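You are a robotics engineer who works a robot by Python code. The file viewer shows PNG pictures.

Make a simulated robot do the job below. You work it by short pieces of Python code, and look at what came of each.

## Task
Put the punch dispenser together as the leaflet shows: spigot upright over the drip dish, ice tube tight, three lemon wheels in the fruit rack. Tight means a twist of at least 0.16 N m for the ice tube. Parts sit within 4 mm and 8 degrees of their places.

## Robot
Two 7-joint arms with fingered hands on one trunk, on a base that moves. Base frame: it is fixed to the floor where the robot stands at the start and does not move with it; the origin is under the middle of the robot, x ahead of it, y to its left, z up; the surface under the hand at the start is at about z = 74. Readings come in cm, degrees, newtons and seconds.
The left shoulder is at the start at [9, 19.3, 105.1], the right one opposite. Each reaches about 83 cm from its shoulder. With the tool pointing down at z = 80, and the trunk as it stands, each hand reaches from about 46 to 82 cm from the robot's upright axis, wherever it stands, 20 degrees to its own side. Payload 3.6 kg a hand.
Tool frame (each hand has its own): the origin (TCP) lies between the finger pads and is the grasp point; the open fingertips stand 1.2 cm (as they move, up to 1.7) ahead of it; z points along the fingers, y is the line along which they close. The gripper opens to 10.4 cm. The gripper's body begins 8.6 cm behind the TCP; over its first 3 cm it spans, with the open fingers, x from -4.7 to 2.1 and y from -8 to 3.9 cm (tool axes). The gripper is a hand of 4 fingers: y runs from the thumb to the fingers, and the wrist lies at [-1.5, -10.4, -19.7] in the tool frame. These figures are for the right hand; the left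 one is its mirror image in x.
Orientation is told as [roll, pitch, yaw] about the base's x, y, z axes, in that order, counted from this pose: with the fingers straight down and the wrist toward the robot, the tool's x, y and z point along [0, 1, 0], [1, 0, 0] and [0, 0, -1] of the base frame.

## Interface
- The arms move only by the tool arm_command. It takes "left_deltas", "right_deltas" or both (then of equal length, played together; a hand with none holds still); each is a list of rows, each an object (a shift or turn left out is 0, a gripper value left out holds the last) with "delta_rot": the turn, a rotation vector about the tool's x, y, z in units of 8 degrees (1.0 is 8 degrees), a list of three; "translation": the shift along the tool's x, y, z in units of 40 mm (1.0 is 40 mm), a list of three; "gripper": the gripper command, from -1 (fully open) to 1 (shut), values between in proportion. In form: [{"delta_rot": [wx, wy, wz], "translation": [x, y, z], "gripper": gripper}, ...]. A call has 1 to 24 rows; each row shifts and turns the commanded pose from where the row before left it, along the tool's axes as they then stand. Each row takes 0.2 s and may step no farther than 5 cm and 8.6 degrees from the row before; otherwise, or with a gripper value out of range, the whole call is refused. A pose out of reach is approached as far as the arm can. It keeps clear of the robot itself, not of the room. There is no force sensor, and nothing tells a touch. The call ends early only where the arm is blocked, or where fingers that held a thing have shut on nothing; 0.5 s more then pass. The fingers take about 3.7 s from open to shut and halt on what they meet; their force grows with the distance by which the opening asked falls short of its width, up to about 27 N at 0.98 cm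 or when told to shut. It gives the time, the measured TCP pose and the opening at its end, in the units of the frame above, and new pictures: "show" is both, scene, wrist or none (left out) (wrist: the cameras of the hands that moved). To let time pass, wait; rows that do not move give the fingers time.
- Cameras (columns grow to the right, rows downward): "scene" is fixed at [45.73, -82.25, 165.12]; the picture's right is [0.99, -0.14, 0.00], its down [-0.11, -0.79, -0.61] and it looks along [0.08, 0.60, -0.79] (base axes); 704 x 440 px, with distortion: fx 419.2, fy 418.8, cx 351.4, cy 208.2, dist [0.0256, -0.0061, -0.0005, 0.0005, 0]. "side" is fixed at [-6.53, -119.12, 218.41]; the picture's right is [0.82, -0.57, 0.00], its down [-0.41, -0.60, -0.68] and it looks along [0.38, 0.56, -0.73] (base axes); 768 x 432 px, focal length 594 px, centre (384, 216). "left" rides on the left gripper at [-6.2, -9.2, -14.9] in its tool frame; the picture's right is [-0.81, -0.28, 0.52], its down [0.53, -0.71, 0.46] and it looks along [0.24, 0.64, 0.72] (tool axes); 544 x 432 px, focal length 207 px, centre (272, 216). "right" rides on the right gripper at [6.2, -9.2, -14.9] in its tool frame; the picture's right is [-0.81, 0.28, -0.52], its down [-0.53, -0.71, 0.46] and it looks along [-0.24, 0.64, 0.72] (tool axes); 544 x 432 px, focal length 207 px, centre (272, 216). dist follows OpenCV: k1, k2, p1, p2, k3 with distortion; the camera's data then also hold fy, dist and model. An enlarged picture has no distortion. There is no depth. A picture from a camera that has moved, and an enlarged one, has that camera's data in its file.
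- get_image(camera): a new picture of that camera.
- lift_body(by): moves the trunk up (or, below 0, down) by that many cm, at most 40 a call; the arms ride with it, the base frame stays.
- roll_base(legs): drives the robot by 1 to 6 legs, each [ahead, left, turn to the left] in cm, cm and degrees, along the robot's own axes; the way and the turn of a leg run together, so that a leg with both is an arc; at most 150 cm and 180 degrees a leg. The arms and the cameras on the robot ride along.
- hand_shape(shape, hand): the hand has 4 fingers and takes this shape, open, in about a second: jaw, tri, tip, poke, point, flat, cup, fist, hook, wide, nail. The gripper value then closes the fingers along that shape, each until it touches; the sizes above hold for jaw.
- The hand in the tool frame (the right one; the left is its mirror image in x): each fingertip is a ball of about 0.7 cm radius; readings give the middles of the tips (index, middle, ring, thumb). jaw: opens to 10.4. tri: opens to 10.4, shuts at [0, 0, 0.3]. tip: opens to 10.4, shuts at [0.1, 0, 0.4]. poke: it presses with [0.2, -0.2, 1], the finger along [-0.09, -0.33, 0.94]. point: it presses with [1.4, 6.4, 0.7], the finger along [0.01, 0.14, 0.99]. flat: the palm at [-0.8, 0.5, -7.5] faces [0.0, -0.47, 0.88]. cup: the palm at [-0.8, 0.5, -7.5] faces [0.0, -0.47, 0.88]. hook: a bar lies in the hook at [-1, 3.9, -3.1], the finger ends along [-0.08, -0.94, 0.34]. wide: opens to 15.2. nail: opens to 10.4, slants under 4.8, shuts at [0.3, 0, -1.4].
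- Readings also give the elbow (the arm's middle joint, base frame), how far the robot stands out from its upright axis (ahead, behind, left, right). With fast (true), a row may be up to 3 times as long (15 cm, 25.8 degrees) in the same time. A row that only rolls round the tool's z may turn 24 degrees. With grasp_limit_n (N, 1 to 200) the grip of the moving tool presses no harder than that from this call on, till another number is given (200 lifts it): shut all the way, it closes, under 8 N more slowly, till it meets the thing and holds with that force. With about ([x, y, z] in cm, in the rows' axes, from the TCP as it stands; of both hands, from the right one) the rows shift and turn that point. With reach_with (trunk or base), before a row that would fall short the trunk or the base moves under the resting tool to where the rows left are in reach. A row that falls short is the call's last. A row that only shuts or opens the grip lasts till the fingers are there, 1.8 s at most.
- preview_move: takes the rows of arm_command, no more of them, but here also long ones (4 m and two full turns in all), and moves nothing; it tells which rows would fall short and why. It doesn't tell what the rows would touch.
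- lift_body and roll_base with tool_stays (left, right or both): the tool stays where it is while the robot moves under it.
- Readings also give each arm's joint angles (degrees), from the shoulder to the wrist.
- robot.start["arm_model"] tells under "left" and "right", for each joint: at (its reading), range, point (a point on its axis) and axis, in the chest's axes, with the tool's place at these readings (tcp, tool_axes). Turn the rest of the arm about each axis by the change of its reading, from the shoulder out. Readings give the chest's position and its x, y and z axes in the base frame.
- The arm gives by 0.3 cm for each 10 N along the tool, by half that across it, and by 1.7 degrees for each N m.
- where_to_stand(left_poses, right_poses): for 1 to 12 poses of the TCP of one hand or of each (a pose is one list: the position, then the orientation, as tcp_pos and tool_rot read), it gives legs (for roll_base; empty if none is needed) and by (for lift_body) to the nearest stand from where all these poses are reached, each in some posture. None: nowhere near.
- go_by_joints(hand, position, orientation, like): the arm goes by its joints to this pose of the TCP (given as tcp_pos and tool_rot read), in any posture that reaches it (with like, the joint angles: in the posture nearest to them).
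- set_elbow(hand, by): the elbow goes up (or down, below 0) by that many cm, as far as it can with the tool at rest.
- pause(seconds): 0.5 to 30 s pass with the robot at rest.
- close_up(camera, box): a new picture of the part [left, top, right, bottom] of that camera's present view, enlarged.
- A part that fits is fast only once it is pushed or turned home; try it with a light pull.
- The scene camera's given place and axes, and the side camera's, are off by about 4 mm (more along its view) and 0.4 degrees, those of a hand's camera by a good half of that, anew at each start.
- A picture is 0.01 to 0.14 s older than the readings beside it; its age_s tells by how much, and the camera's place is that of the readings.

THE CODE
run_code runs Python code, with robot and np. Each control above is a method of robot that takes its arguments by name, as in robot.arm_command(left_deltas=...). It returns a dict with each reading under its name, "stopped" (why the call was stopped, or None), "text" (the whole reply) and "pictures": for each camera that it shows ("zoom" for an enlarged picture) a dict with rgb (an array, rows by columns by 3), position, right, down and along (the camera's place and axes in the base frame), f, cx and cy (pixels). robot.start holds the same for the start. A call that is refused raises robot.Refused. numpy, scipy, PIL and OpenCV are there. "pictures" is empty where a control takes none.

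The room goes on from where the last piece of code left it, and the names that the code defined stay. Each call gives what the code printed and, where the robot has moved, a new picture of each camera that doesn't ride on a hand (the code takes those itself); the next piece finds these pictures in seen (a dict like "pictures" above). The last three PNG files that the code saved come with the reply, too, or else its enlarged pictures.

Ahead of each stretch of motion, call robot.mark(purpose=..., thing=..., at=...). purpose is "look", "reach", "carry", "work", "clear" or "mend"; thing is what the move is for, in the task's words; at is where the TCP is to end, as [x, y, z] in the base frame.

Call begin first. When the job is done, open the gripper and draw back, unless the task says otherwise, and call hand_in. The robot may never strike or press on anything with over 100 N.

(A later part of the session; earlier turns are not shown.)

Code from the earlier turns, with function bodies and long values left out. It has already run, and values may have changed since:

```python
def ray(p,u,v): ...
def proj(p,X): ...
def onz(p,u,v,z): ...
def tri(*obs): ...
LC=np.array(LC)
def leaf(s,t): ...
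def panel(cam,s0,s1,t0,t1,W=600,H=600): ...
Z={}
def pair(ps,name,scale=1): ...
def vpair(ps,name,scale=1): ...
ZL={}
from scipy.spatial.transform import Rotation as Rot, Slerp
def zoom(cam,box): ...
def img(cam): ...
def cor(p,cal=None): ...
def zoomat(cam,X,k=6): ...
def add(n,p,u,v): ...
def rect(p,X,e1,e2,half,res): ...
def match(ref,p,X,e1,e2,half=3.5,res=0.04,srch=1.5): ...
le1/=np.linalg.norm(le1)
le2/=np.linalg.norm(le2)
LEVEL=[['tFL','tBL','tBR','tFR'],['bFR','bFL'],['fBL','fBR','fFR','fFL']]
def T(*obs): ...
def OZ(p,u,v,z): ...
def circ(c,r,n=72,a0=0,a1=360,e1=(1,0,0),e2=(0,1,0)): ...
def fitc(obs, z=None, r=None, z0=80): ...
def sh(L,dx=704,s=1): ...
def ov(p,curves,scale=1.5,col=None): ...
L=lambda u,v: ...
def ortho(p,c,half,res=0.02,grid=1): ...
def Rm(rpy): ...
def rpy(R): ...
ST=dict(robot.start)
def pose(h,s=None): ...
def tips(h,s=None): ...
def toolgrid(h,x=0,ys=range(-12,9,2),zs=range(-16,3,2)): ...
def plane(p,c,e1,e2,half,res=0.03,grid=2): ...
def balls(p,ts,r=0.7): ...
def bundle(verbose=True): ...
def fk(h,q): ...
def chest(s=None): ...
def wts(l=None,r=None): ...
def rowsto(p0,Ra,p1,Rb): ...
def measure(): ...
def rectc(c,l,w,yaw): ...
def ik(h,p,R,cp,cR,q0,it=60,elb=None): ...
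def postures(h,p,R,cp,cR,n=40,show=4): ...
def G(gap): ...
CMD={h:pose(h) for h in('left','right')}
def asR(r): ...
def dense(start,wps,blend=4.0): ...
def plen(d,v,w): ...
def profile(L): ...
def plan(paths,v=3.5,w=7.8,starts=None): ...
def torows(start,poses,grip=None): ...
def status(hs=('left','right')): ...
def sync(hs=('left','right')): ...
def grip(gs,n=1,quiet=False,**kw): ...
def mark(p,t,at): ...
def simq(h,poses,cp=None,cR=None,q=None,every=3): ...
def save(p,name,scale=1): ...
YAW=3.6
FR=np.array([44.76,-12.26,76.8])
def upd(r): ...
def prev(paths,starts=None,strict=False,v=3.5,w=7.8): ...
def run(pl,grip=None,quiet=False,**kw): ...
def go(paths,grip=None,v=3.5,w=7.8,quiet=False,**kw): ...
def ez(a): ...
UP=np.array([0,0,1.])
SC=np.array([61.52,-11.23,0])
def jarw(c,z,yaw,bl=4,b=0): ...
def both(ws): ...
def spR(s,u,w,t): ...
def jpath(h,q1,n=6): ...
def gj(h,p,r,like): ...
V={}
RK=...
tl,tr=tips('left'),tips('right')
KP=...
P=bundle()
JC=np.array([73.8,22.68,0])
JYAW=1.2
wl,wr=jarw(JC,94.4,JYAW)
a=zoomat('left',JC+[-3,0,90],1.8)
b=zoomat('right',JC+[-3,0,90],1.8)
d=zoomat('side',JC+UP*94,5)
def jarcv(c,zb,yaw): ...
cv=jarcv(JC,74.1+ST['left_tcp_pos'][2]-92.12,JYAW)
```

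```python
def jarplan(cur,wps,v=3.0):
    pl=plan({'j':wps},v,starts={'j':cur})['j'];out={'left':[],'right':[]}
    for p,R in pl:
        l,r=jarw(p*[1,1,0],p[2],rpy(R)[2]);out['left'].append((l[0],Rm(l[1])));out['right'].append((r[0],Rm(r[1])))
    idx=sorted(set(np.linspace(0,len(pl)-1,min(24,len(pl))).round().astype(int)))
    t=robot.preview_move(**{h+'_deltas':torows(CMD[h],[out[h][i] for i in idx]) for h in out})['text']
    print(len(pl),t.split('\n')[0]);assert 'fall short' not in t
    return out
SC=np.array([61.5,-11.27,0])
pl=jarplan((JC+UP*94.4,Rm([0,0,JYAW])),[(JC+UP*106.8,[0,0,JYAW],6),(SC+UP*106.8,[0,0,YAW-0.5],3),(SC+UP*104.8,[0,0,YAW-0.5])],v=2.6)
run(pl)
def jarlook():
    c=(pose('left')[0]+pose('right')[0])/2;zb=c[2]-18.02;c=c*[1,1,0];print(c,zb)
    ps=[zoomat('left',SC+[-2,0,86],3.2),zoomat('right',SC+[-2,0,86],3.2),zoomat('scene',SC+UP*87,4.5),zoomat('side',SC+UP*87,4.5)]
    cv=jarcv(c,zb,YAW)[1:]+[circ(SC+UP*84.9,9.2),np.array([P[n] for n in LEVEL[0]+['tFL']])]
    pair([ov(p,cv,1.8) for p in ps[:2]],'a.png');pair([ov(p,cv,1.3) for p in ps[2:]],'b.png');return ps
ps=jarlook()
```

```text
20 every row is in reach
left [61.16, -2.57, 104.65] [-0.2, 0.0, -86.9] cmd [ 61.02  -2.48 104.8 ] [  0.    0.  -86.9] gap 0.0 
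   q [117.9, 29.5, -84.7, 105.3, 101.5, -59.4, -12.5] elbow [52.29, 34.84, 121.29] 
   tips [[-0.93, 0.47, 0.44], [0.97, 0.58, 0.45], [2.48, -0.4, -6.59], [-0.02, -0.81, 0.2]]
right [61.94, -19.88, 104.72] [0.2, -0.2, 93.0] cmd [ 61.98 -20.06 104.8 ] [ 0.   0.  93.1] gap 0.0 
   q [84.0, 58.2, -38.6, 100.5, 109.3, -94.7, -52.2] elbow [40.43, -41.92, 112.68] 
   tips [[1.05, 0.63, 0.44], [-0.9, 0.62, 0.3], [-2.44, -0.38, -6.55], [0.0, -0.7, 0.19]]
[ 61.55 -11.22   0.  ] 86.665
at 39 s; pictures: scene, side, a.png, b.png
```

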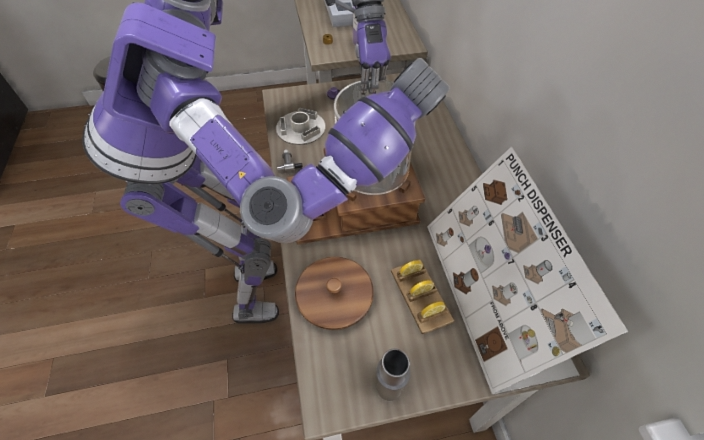

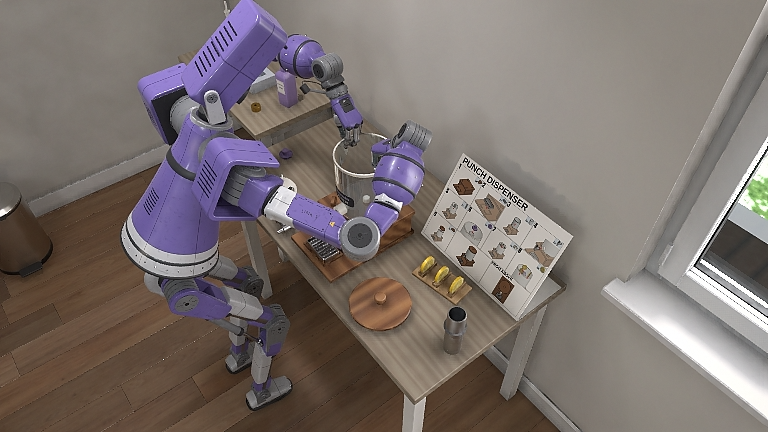

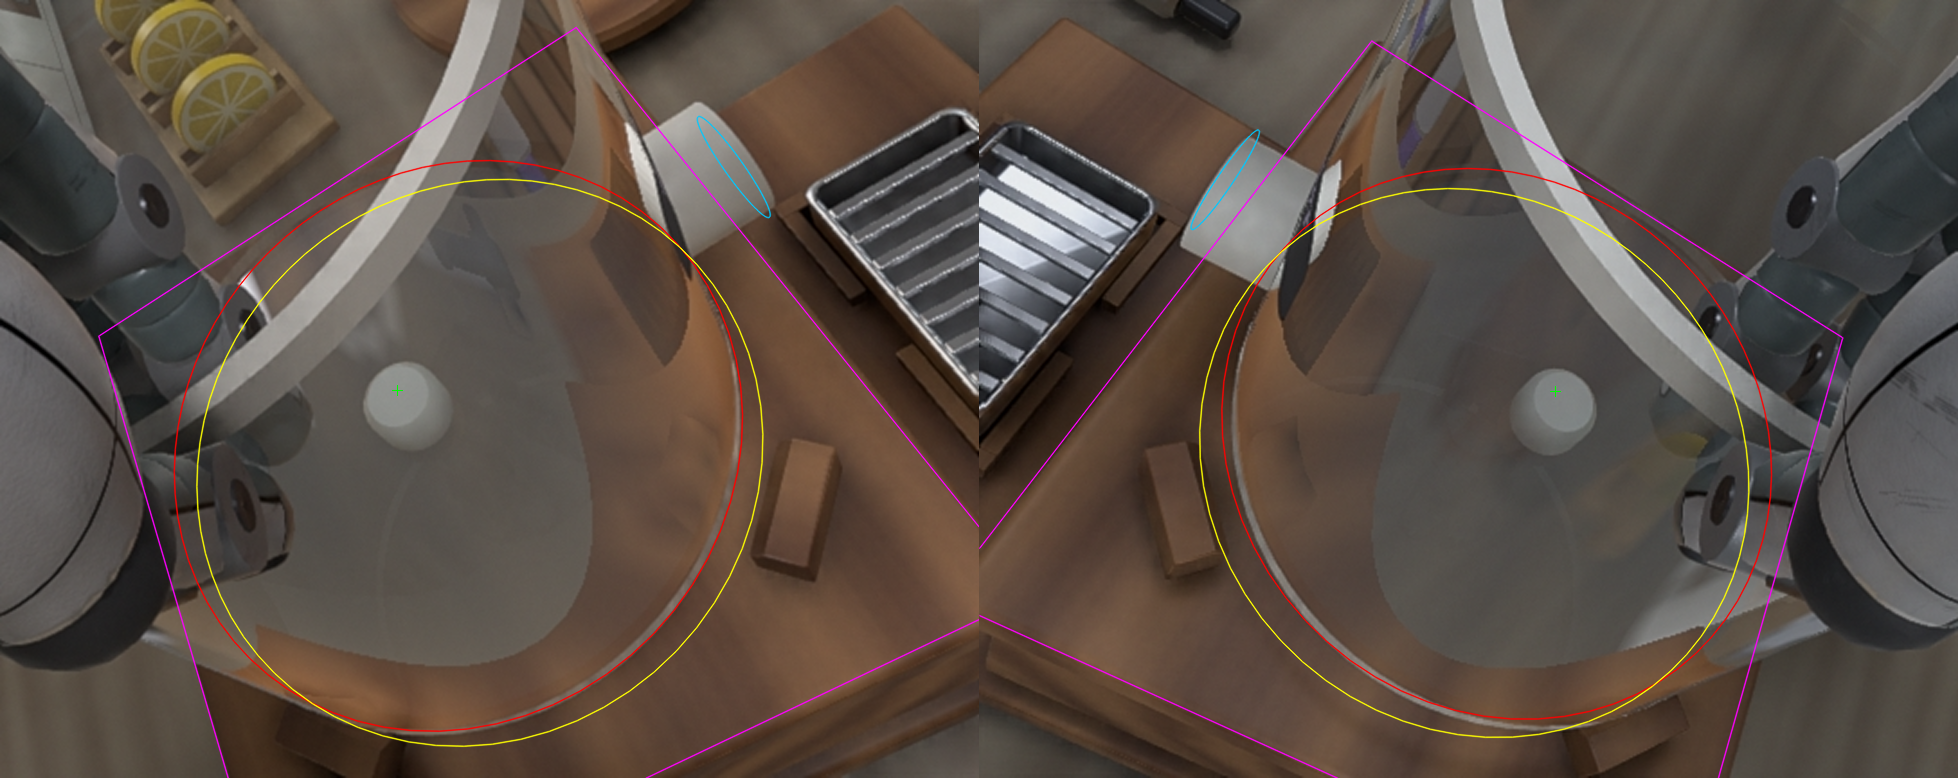

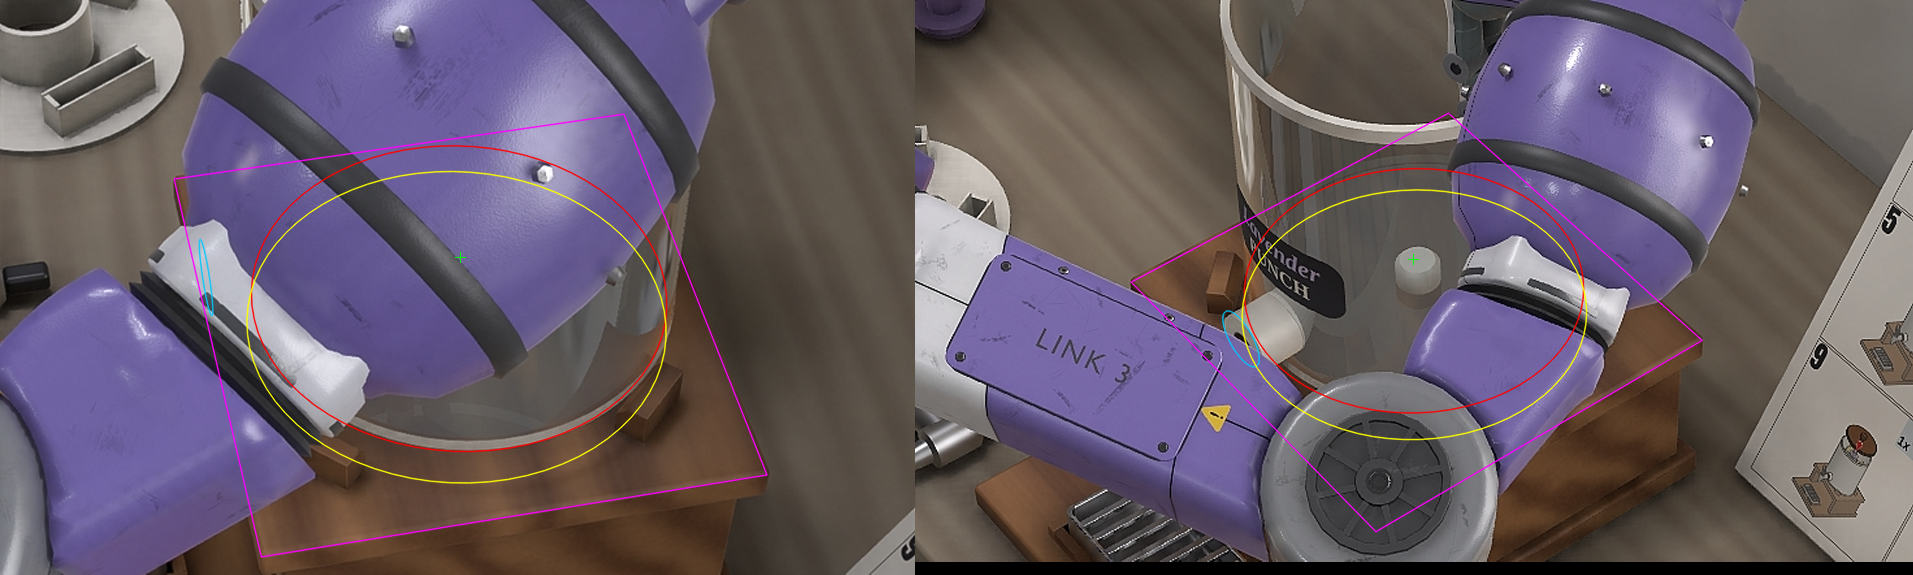

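```python
st=T((ps[0],397/1.8,399/1.8),(ps[1],(1563-979)/1.8,402/1.8));T((ps[0],397/1.8,399/1.8),(ps[1],(1563-979)/1.8,402/1.8),(ps[3],(1417-915)/1.3,260/1.3))
bo=T((ps[0],736/1.8,153.5/1.8),(ps[1],(1216.5-979)/1.8,190.5/1.8))
print(np.degrees(np.arctan2(*(st-bo)[1::-1])))
print(OZ(ps[0],899/1.8,6/1.8,75.6),OZ(ps[1],(1065-979)/1.8,18/1.8,75.6),P['bFR'],P['bFL'])
pair([ortho(p,[44.8,-12.2,78.1],7,0.023,1) for p in ps[:2]],'a.png')
```

```text
[ 61.85 -11.2   88.4 ] [0.11 0.11]
[ 61.84 -11.18  88.45] [0.11 0.12 0.04]
[ 50.43 -12.28  89.75] [0.13 0.13]
5.448195607027437
[ 40.31 -23.42  75.6 ] [39.3  -1.24 75.6 ] [ 40.63 -23.5   75.52] [39.1  -1.54 75.52]
at 39 s; pictures: a.png
```

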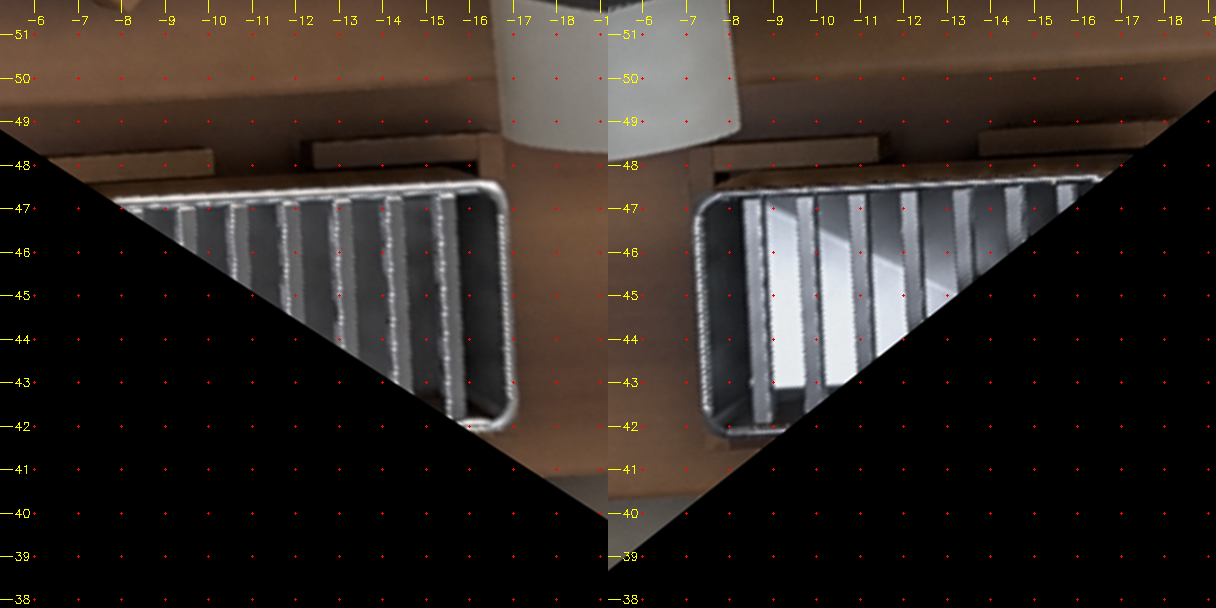

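```python
C2=SC+[-0.1,0,0]
pl=jarplan((SC+UP*104.8,Rm([0,0,YAW-0.5])),[(C2+UP*104.3,[0,0,YAW-2.2],0.1),(C2+UP*102.95,[0,0,YAW-2.2])],v=0.45)
run(pl)
ps=jarlook()
```

```text
6 every row is in reach
left [61.35, -2.51, 103.04] [-0.3, -0.3, -88.5] cmd [ 61.18  -2.47 102.95] [  0.    0.  -88.6] gap 0.0 
   q [116.7, 29.4, -86.2, 104.1, 102.2, -57.9, -16.2] elbow [52.39, 35.15, 120.51] 
   tips [[-0.93, 0.47, 0.44], [0.97, 0.58, 0.45], [2.48, -0.4, -6.59], [-0.02, -0.81, 0.2]]
right [61.79, -20.0, 102.97] [0.1, -0.3, 91.5] cmd [ 61.62 -20.07 102.95] [ 0.   0.  91.4] gap 0.0 
   q [81.0, 59.7, -38.3, 102.4, 108.4, -91.8, -51.9] elbow [39.66, -42.2, 111.53] 
   tips [[0.97, 0.51, 0.38], [-0.76, 0.63, 0.4], [-2.44, -0.38, -6.55], [0.0, -0.7, 0.19]]
[ 61.57 -11.25   0.  ] 84.985
at 40 s; pictures: scene, side, a.png, b.png
```

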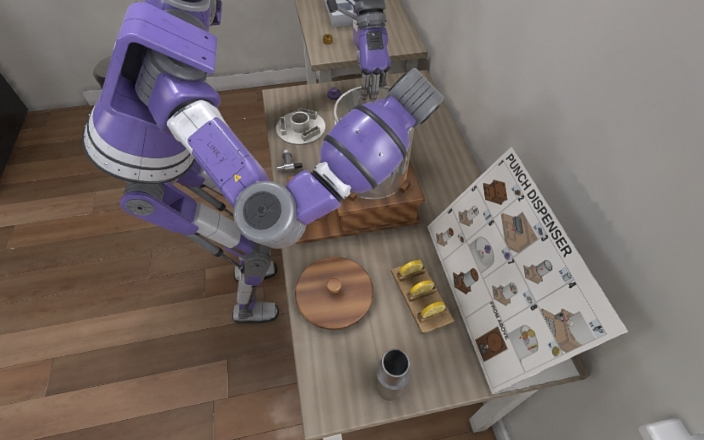

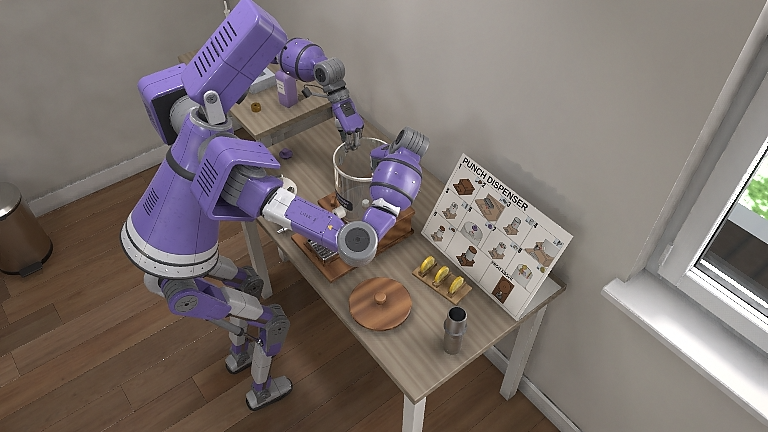

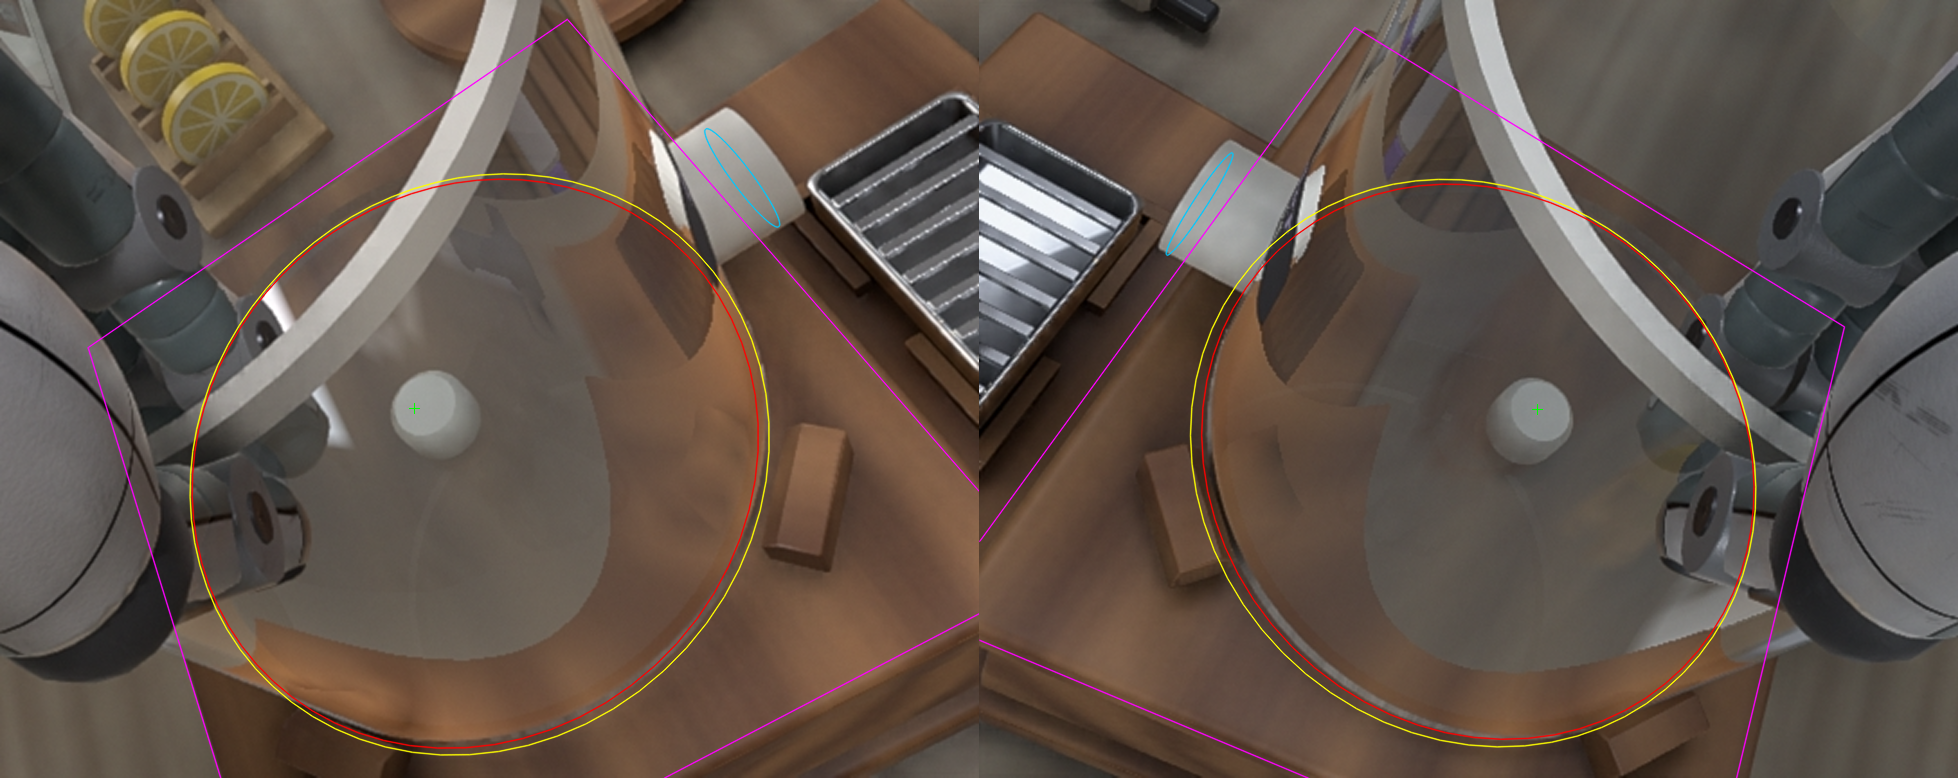

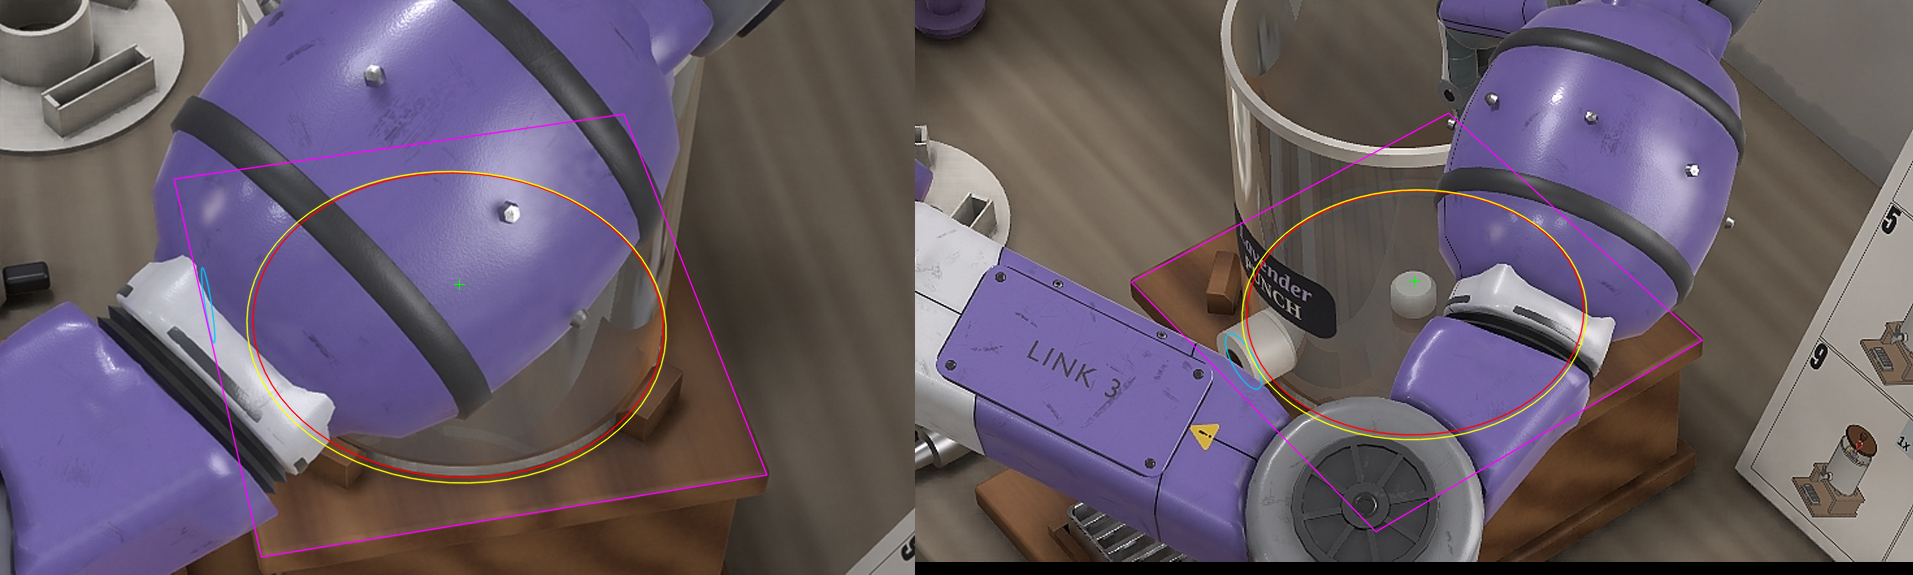

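```python
st=T((ps[0],425/1.8,405/1.8),(ps[1],(1541-979)/1.8,411/1.8),(ps[3],(1413-915)/1.3,285/1.3))
bo=T((ps[0],764/1.8,159/1.8),(ps[1],(1194-979)/1.8,193/1.8));print(np.degrees(np.arctan2(*(st-bo)[1::-1])))
def spcv(tip,s,u):
    w=np.cross(u,s);b=tip-6.5*s
    return [circ(tip-0.1*s,0.66,e1=u,e2=w),circ(tip-1.7*s,1.4,e1=u,e2=w),circ(tip-2.15*s,1.4,e1=u,e2=w),circ(b-3.2*u,0.62,e1=s,e2=w),circ(b+1.5*u,1.15,e1=s,e2=w),np.array([tip,b,b+4*u,b-3.2*u])]
spv=[ZL['spigot'],V['left','spig'],Z['spigot'][0],V['side','spig']]
tipP=T((ZL['spigot'],214/1.5,428/1.5),(V['left','rack'],353/1.8,110/1.8))
levP=T((ZL['spigot'],378/1.5,48/1.5),(V['left','rack'],58/1.8,121/1.8),(Z['spigot'][0],430,245))
def crop(p,X,half=150):
    u,v=proj(cor(p),X)[0];h,w=p['rgb'].shape[:2];u0=int(np.clip(u-half,0,w-2*half));v0=int(np.clip(v-half,0,h-2*half))
    q=dict(p);q['rgb']=np.ascontiguousarray(p['rgb'][v0:v0+2*half,u0:u0+2*half]);q['cx']-=u0;q['cy']-=v0;return q
cv=spcv(tipP,ez(92.8),ez(2.8))
pair([ov(crop(p,tipP-[0,4,0],h),cv,240/h) for p,h in zip(spv,[210,150,110,110])],'a.png')
```

```text
[ 61.47 -11.26  86.96] [0.2  0.24 0.05]
[ 50.12 -11.91  88.47] [0.22 0.22]
3.2759700803491216
[39.32  9.29 75.33] [0.03 0.03]
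[43.63  3.18 75.12] [0.09 0.08 0.11]
at 40 s; pictures: a.png
```

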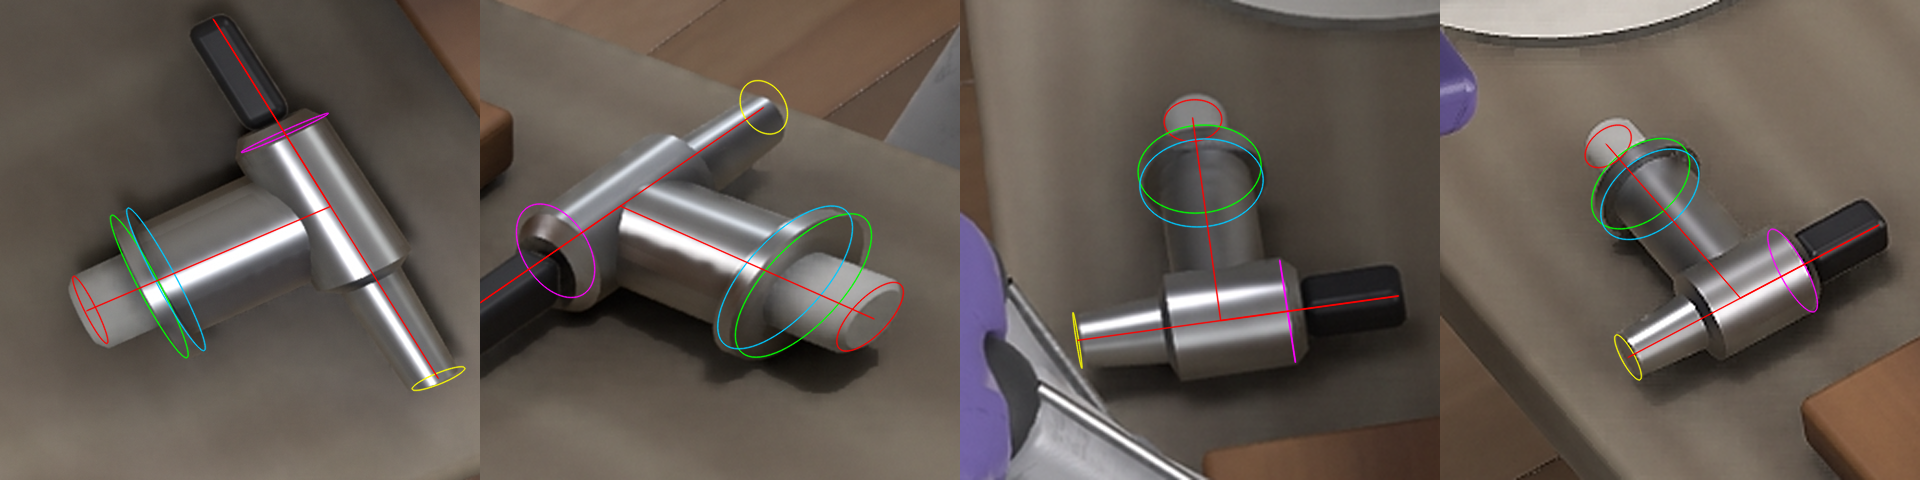

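```python
def sd_cyl(X,c,r,z0,z1):
    d=np.c_[np.hypot(X[:,0]-c[0],X[:,1]-c[1])-r,np.maximum(z0-X[:,2],X[:,2]-z1)];return np.linalg.norm(np.maximum(d,0),axis=1)+np.minimum(d.max(1),0)
def sd_box(X,c,hs,yaw):
    d=np.abs((X-c)@Rot.from_euler('z',yaw,degrees=True).as_matrix())-hs;return np.linalg.norm(np.maximum(d,0),axis=1)+np.minimum(d.max(1),0)
def sd_wall(X):
    d=np.c_[np.abs(np.hypot(X[:,0]-SC[0],X[:,1]-SC[1])-8.82)-0.3,np.maximum(85-X[:,2],X[:,2]-105)];return np.linalg.norm(np.maximum(d,0),axis=1)+np.minimum(d.max(1),0)
def sd_leaf(X):
    c=LC.mean(0)+[0.7,0,-0.5];n=np.cross(le1,le2);d=np.abs((X-c)@np.array([le1,le2,n]).T)-[21,15.3,0.2];return np.linalg.norm(np.maximum(d,0),axis=1)
ENV={'jar':sd_wall,'stand':lambda X:sd_box(X,SC+UP*79.5,[10.7,11.1,5.5],YAW),'plate':lambda X:sd_box(X,FR*[1,1,0]+UP*75,[5.2,11.1,1],YAW),'dish':lambda X:sd_box(X,FR,[3.6,5.6,1.4],YAW),
 'table':lambda X:sd_box(X,np.array([65.5,-11,70]),[30,54,4.1],3.4),'rack':lambda X:sd_cyl(X,[44.4,20.5],7.8,74,78.3),'tube':lambda X:sd_cyl(X,[57,-60.7],3,74,90.3),'lid':lambda X:sd_cyl(X,[48.3,-38.3],9,74,78.6),'leaf':sd_leaf}
def spheres(h,p,R,pts,gap=4):
    m=1 if h=='right' else -1;g=gap/2+0.7;k=min(g*0.55+3.7,6.6)
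    H=[(0.87,g,.35,.7),(-.87,g,.35,.7),(0,-g,.3,.75),(1,(g+k)/2,-1,.8),(-1,(g+k)/2+.2,-.8,.8),(1.1,k-.6,-2.6,.9),(-1.1,k,-3.3,.9),(0,-(g*.85+1.2),-1.2,.9),(0,-(g*.6+2.2),-4.5,1.2),(0,-(g*.3+2.3),-6.8,1.7),
       (1,3,-7.7,1.3),(-1.2,3.2,-7.7,1.3),(-3.4,2.8,-7.7,1.3),(-3,1.5,-4,1),(-.2,0,-9.8,2.3),(-2.5,0,-9.8,2.3),(-1.3,-3.8,-11.8,3.2),(-1.5,-7,-15,3.8),(6.4,-9.6,-15.3,2)]
    H=np.array(H);X=p+(H[:,:3]*[m,1,1])@R.T;r=list(H[:,3]);nm=['tip']*3+['finger']*4+['thumb']*3+['palm']*8+['cam']
    s,e,w=pts[1],pts[3],pts[5]
    A=[(w,5.2,'wrist')]+[(e+(w-e)*t,rr,'fore') for t,rr in((.25,5.5),(.5,6.5),(.65,6.8))]+[(e,6,'elbow')]+[(s+(e-s)*t,5.5,'upper') for t in(.5,.75)]
    return np.vstack([X]+[a[0] for a in A]),np.array(r+[a[1] for a in A]),nm+[a[2] for a in A]
def clear(h,poses,gap=4,q=None,lim=3,cpR=None,extra=None):
    cp,cR=cpR or chest();q=np.array(ST[h+'_joint angles'] if q is None else q);best={}
    for i,(p,R) in enumerate(poses):
        q,e,pts=ik(h,p,R,cp,cR,q);X,r,nm=spheres(h,p,R,pts,gap)
        if extra is not None:
            E=np.array(extra);X=np.vstack([X,p+E[:,:3]@R.T]);r=np.r_[r,E[:,3]];nm=nm+['held']*len(E)
        if e>3e-3: print('ik fail',i,q.round(0))
        for k,f in ENV.items():
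            d=f(X)-r;j=d.argmin()
            if d[j]<best.get(k,(lim,))[0]: best[k]=(round(float(d[j]),1),nm[j],i)
    print(h,'clear',best,'end q',q.round(0),'elb',pts[3].round(0));return q
sP=ez(92.8)*np.cos(.044)+UP*np.sin(.044);uP=ez(2.8);wP=np.cross(uP,sP);tipP=np.array([39.33,9.33,75.38])
TILT=3;Rp=spR(sP,uP,wP,TILT);gP=tipP-3.8*sP-0.35*Rp[:,2]
HOLE=np.array([50.15,-11.93,88.38]);sF=ez(3.3);Rf=spR(sF,UP,ez(93.3),TILT)
def spTCP(d): return HOLE+(d-3.8)*sF-0.35*Rf[:,2]
p0,Rl=CMD['left']
W1=[(p0+UP*6.5,Rl,2),([50,9,106],[0,0,-125],6),(gP-12*Rp[:,2]+[0,1.5,0],Rp,4),(gP-4*Rp[:,2],Rp)]
pl=prev({'left':W1});q=clear('left',pl['left'])
W2=[(gP,Rp,0),(gP+[0,0,12],Rp,6),(spTCP(-4)+[0,3,0.5],Rf,2),(spTCP(-1),Rf,0),(spTCP(1.7),Rf)]
pl=prev({'left':W1+W2});clear('left',pl['left'],gap=2.1);simq('left',pl['left'])
print(gP,rpy(Rp))
```

```text
17 rows: ['every row is in reach']
left clear {'jar': (1.6, 'tip', 0)} end q [  89.   20. -103.  110.   96.  -81.  -86.] elb [ 50.  30. 106.]
38 rows: ['left hand would fall short: row 19, 20 (row 19: joint 4 at its end (1 is at the shoulder); short by 0.8 cm and 8.0 degrees; another posture of the arm reaches the last pose; with reach_with the robot looks for a place from which the rows are in reach)']
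ik fail 28 [  96.   24. -106.  144.   49.  -72. -101.]
ik fail 29 [  93.   26. -107.  144.   42.  -70. -107.]
ik fail 30 [  91.   28. -108.  144.   35.  -67. -113.]
ik fail 31 [  89.   30. -110.  144.   27.  -62. -118.]
left clear {'jar': (0.7, 'tip', 0), 'table': (2.0, 'tip', 17), 'stand': (0.9, 'palm', 37)} end q [  93.   29. -114.  125.   15.  -30. -133.] elb [ 50.  35. 108.]
0 [ 61.  -2. 104.] [118.  29. -86. 104. 103. -59. -16.] elb [ 52.  35. 121.] wr [ 62.   8. 124.] 
3 [ 58.   1. 108.] [120.  35. -80. 109. 114. -67. -27.] elb [ 51.  38. 122.] wr [ 61.  11. 128.] 
6 [ 51.   7. 105.] [114.  44. -77. 120. 122. -76. -48.] elb [ 48.  42. 120.] wr [ 58.  15. 125.] 
9 [46.  8. 99.] [106.  40. -83. 123. 118. -80. -63.] elb [ 49.  40. 116.] wr [ 56.  12. 118.] 
12 [41.  6. 91.] [ 99.  28. -92. 122. 109. -84. -75.] elb [ 51.  34. 112.] wr [ 52.   5. 110.] 
15 [40.  5. 81.] [  90.   21. -102.  112.   97.  -82.  -85.] elb [ 51.  31. 106.] wr [ 50.   2. 100.] 
18 [40.  6. 81.] [  90.   21. -102.  112.   97.  -82.  -85.] elb [ 51.  31. 106.] wr [ 50.   3. 100.] 
21 [40.  3. 87.] [ 97.  21. -98. 127.  93. -82. -84.] elb [ 52.  31. 110.] wr [ 46.   2. 108.] 
24 [40.  1. 88.] [ 98.  21. -99. 136.  77. -78. -89.] elb [ 52.  31. 111.] wr [ 42.   4. 110.] 
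27 [41. -2. 88.] [  97.   23. -104.  143.   56.  -74.  -97.] elb [ 52.  32. 110.] wr [ 39.   6. 109.] 
30 [42. -5. 88.] [  91.   28. -108.  144.   35.  -67. -113.] elb [ 50.  34. 107.] wr [ 37.   8. 106.] FAIL
33 [42. -8. 89.] [  88.   33. -114.  141.   15.  -50. -127.] elb [ 48.  37. 106.] wr [ 38.  10. 102.] 
36 [ 47. -12.  88.] [  91.   29. -114.  127.   14.  -33. -133.] elb [ 49.  35. 107.] wr [43.  8. 99.] 
37 [ 48. -12.  88.] [  93.   29. -114.  125.   15.  -30. -133.] elb [ 50.  35. 108.] wr [44.  8. 99.] 
[39.52  5.5  75.56] [  -5.52    0.   -177.2 ]
at 40 s; pictures: scene, side
```

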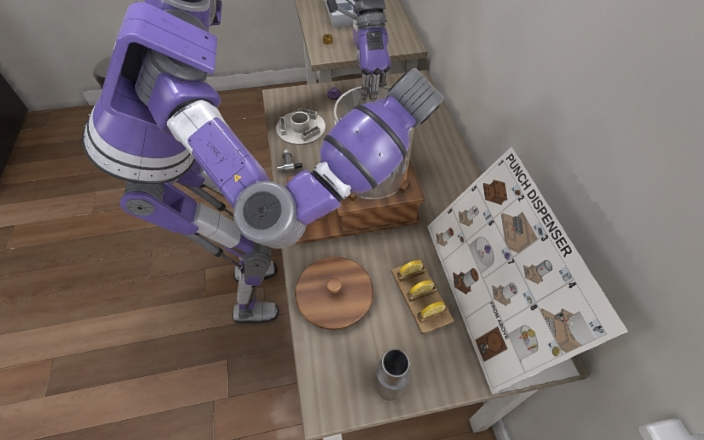

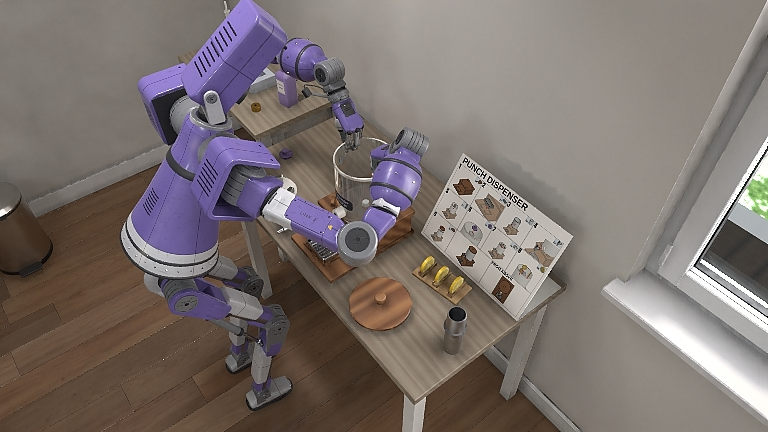

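```python
W2=[(gP,Rp,0),(gP+[0.5,0,4],Rp,2),(spTCP(-1.5)+[0,3,-0.5],Rf,1),(spTCP(-1),Rf,0),(spTCP(1.7),Rf)]
pl=prev({'left':W1+W2},strict=True)
mark('clear','jar',p0+UP*6.5)
grip({'left':G(4.2)},quiet=True)
mark('reach','spigot',gP)
go({'left':W1})
z=[zoomat('left',gP+UP,4),zoomat('scene',gP+UP*2,6),zoomat('right',gP+UP*2,6)]
cv=spcv(tipP,sP,uP)
pair([ov(p,cv+balls(p,tips('left')),1.2) for p in z],'a.png')
```

```text
36 rows: ['every row is in reach']
17 rows: ['every row is in reach']
left [39.59, 5.11, 79.58] [-5.5, 0.0, -177.2] cmd [39.54  5.12 79.54] [  -5.52    0.   -177.2 ] gap 4.18 
   q [88.2, 20.6, -102.1, 110.4, 95.8, -81.6, -86.1] elbow [50.34, 30.27, 105.59] 
   tips [[-0.85, 2.72, 0.48], [0.85, 2.77, 0.34], [2.51, -0.69, -5.62], [-0.04, -2.89, 0.28]]
at 46 s; pictures: scene, side, a.png
```

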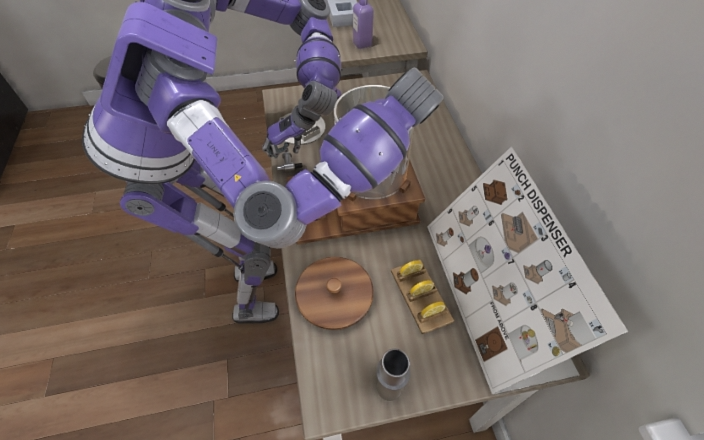

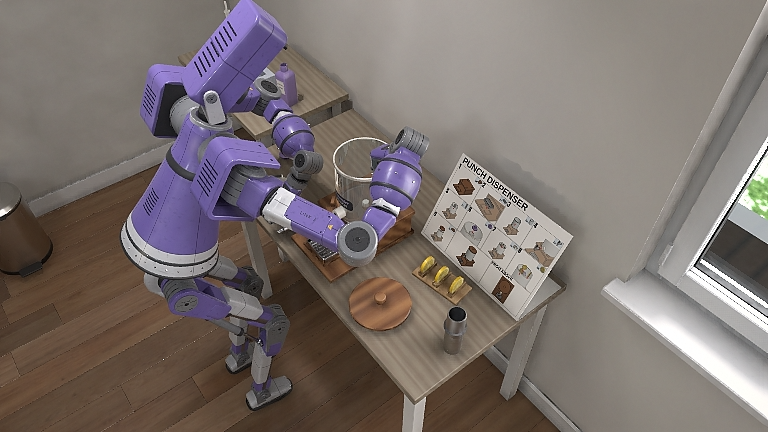

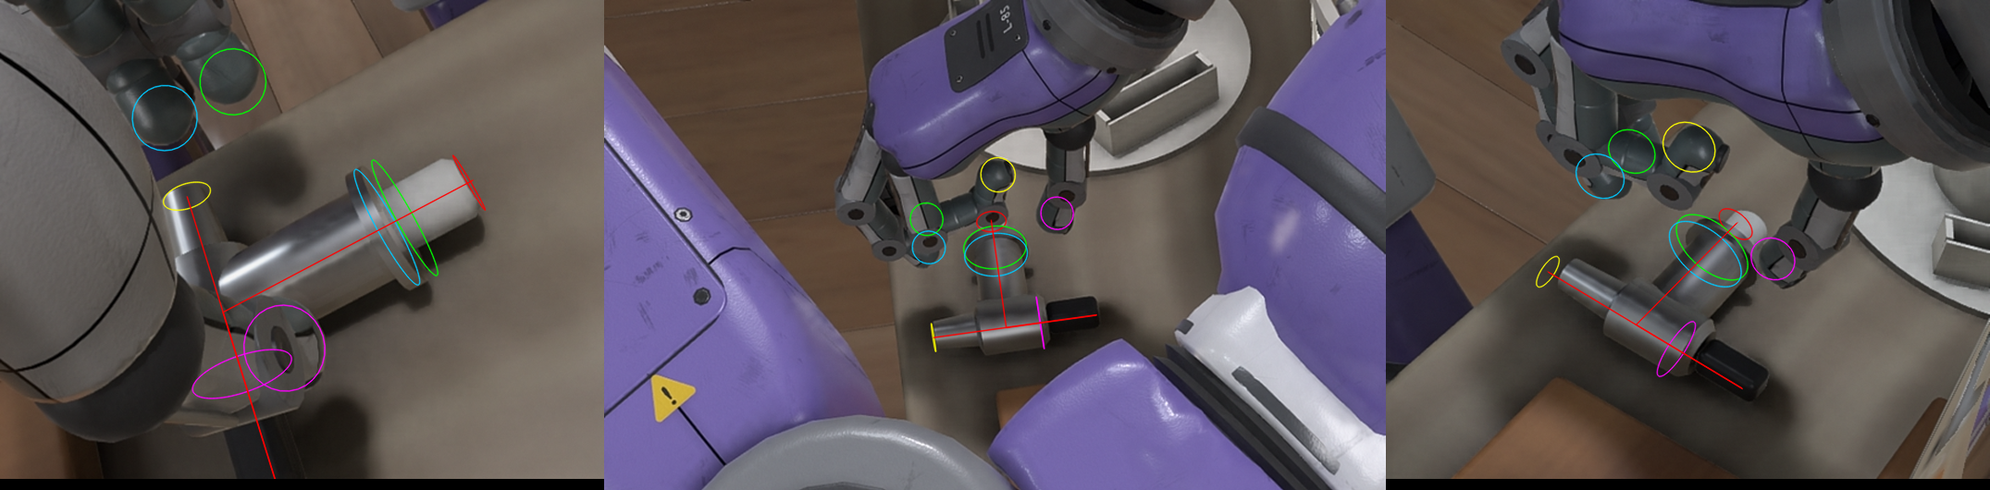

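```python
gP2=gP+[0,-0.12,0]
go({'left':[(gP2,Rp)]},v=2,quiet=True)
grip({'left':1},grasp_limit_n=20)
z=[zoomat('left',gP,4),zoomat('scene',gP+UP*2,6),zoomat('right',gP+UP*2,6)]
pair([ov(p,cv,1.2) for p in z],'a.png')
```

```text
4 rows: ['every row is in reach']
left [39.54, 5.45, 75.62] [-5.5, 0.1, -177.2] cmd [39.52  5.38 75.56] [  -5.52    0.   -177.2 ] gap 1.64 
   q [85.3, 19.7, -105.0, 104.9, 92.9, -78.8, -90.3] elbow [49.71, 30.03, 104.19] 
   tips [[-0.92, 1.65, 0.36], [1.0, 1.4, 0.35], [2.46, -0.74, -6.13], [0.01, -1.4, 0.23]]
at 49 s; pictures: scene, side, a.png
```

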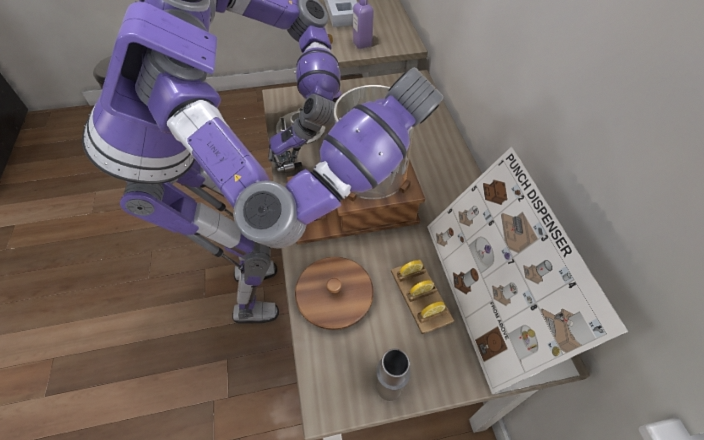

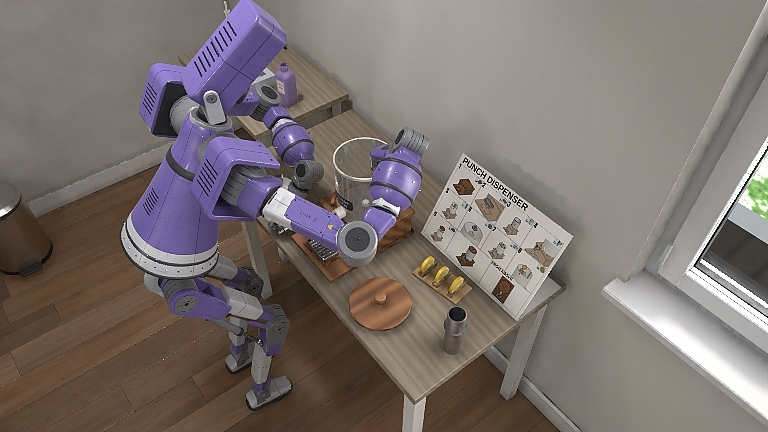

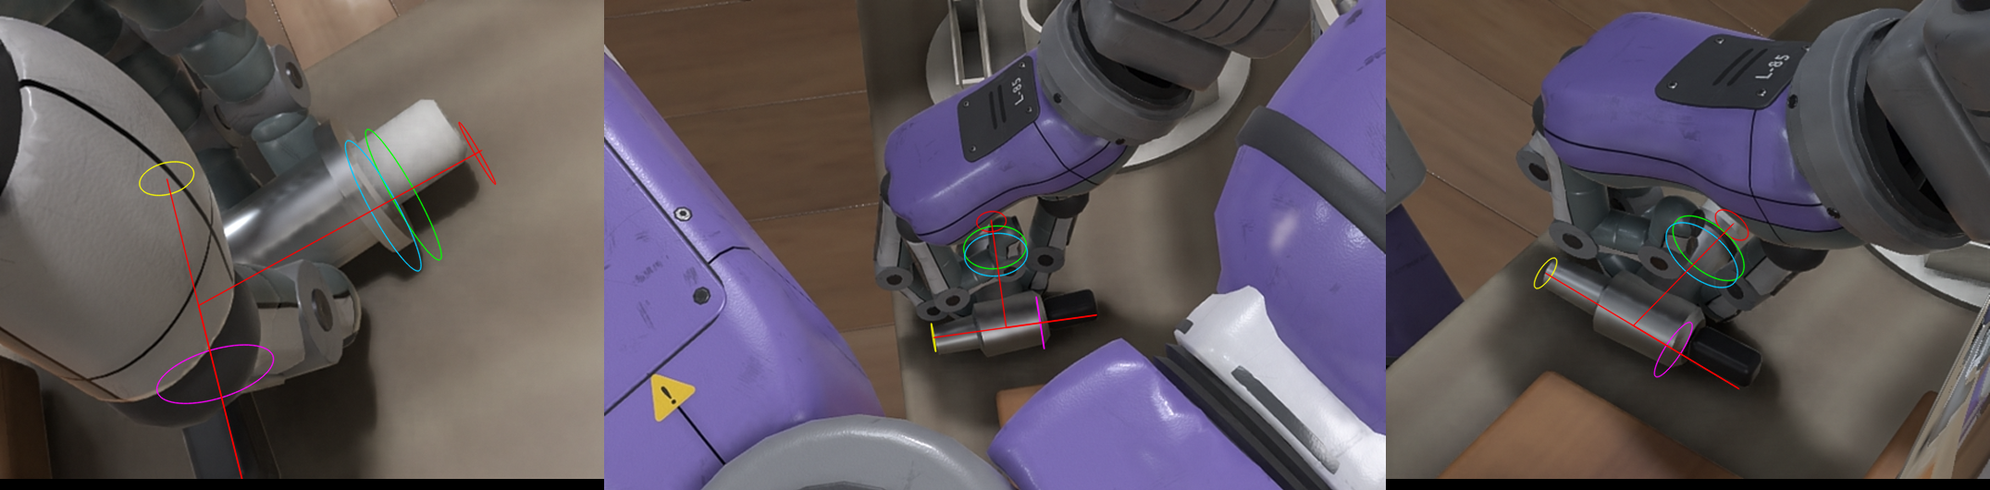

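```python
p_,R_=CMD['left']
s2=ez(98.5)*np.cos(.044)+UP*np.sin(.044);u2=ez(8.5);tip2=tipP-4.3*sP+[0,-.12,0]+4.3*s2
SH=dict(tip=R_.T@(tip2-p_),s=R_.T@s2,u=R_.T@u2)
def frame(s,u):
    s=s/np.linalg.norm(s);u=u-s*(u@s);u/=np.linalg.norm(u);return np.array([s,np.cross(u,s),u]).T
def spPose(d,off=(0,0,0)):
    R=frame(sF,UP)@frame(SH['s'],SH['u']).T;return HOLE+d*sF+np.array(off)-R@SH['tip'],R
held=[(*SH['tip'],.7),(*(SH['tip']-6.5*SH['s']-3*SH['u']),.7),(*(SH['tip']-6.5*SH['s']+3.6*SH['u']),.8)]
pl=prev({'left':[(p_+[0.3,0,5],R_,2.5),(*spPose(-1.8,(0,3,-0.5)),1.5),spPose(-1.2)]},strict=True);clear('left',pl['left'],2,extra=held)
mark('carry','spigot',spPose(0)[0])
run(pl)
def splook():
    p_,R_=pose('left');t=p_+R_@SH['tip']
    z=[zoomat('left',HOLE-2.5*sF,4),zoomat('right',HOLE-3.5*sF,5.5),zoomat('side',HOLE,6)]
    cv=spcv(t,R_@SH['s'],R_@SH['u'])+[circ(HOLE,1.7,e1=UP,e2=np.cross(UP,sF))]
    pair([ov(p,[],1.8) for p in z[:2]],'a.png');pair([ov(p,cv,1.2) for p in z],'b.png');return z
z=splook()
```

```text
20 rows: ['every row is in reach']
left clear {'table': (1.5, 'held', 0), 'stand': (2.4, 'held', 15), 'jar': (2.7, 'held', 19)} end q [  92.   26. -119.  130.    0.  -39. -124.] elb [ 50.  34. 107.]
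left [45.18, -11.85, 88.51] [-97.0, 84.3, -0.9] cmd [ 45.12 -11.87  88.43] [-95.52  84.3    0.78] gap 1.61 
   q [92.1, 26.0, -118.8, 129.7, 0.1, -38.7, -124.1] elbow [50.08, 33.62, 106.82] 
   tips [[-0.88, 1.48, 0.34], [0.91, 1.53, 0.38], [2.48, -0.39, -6.63], [0.1, -1.42, 0.25]]
at 54 s; pictures: scene, side, a.png, b.png
```

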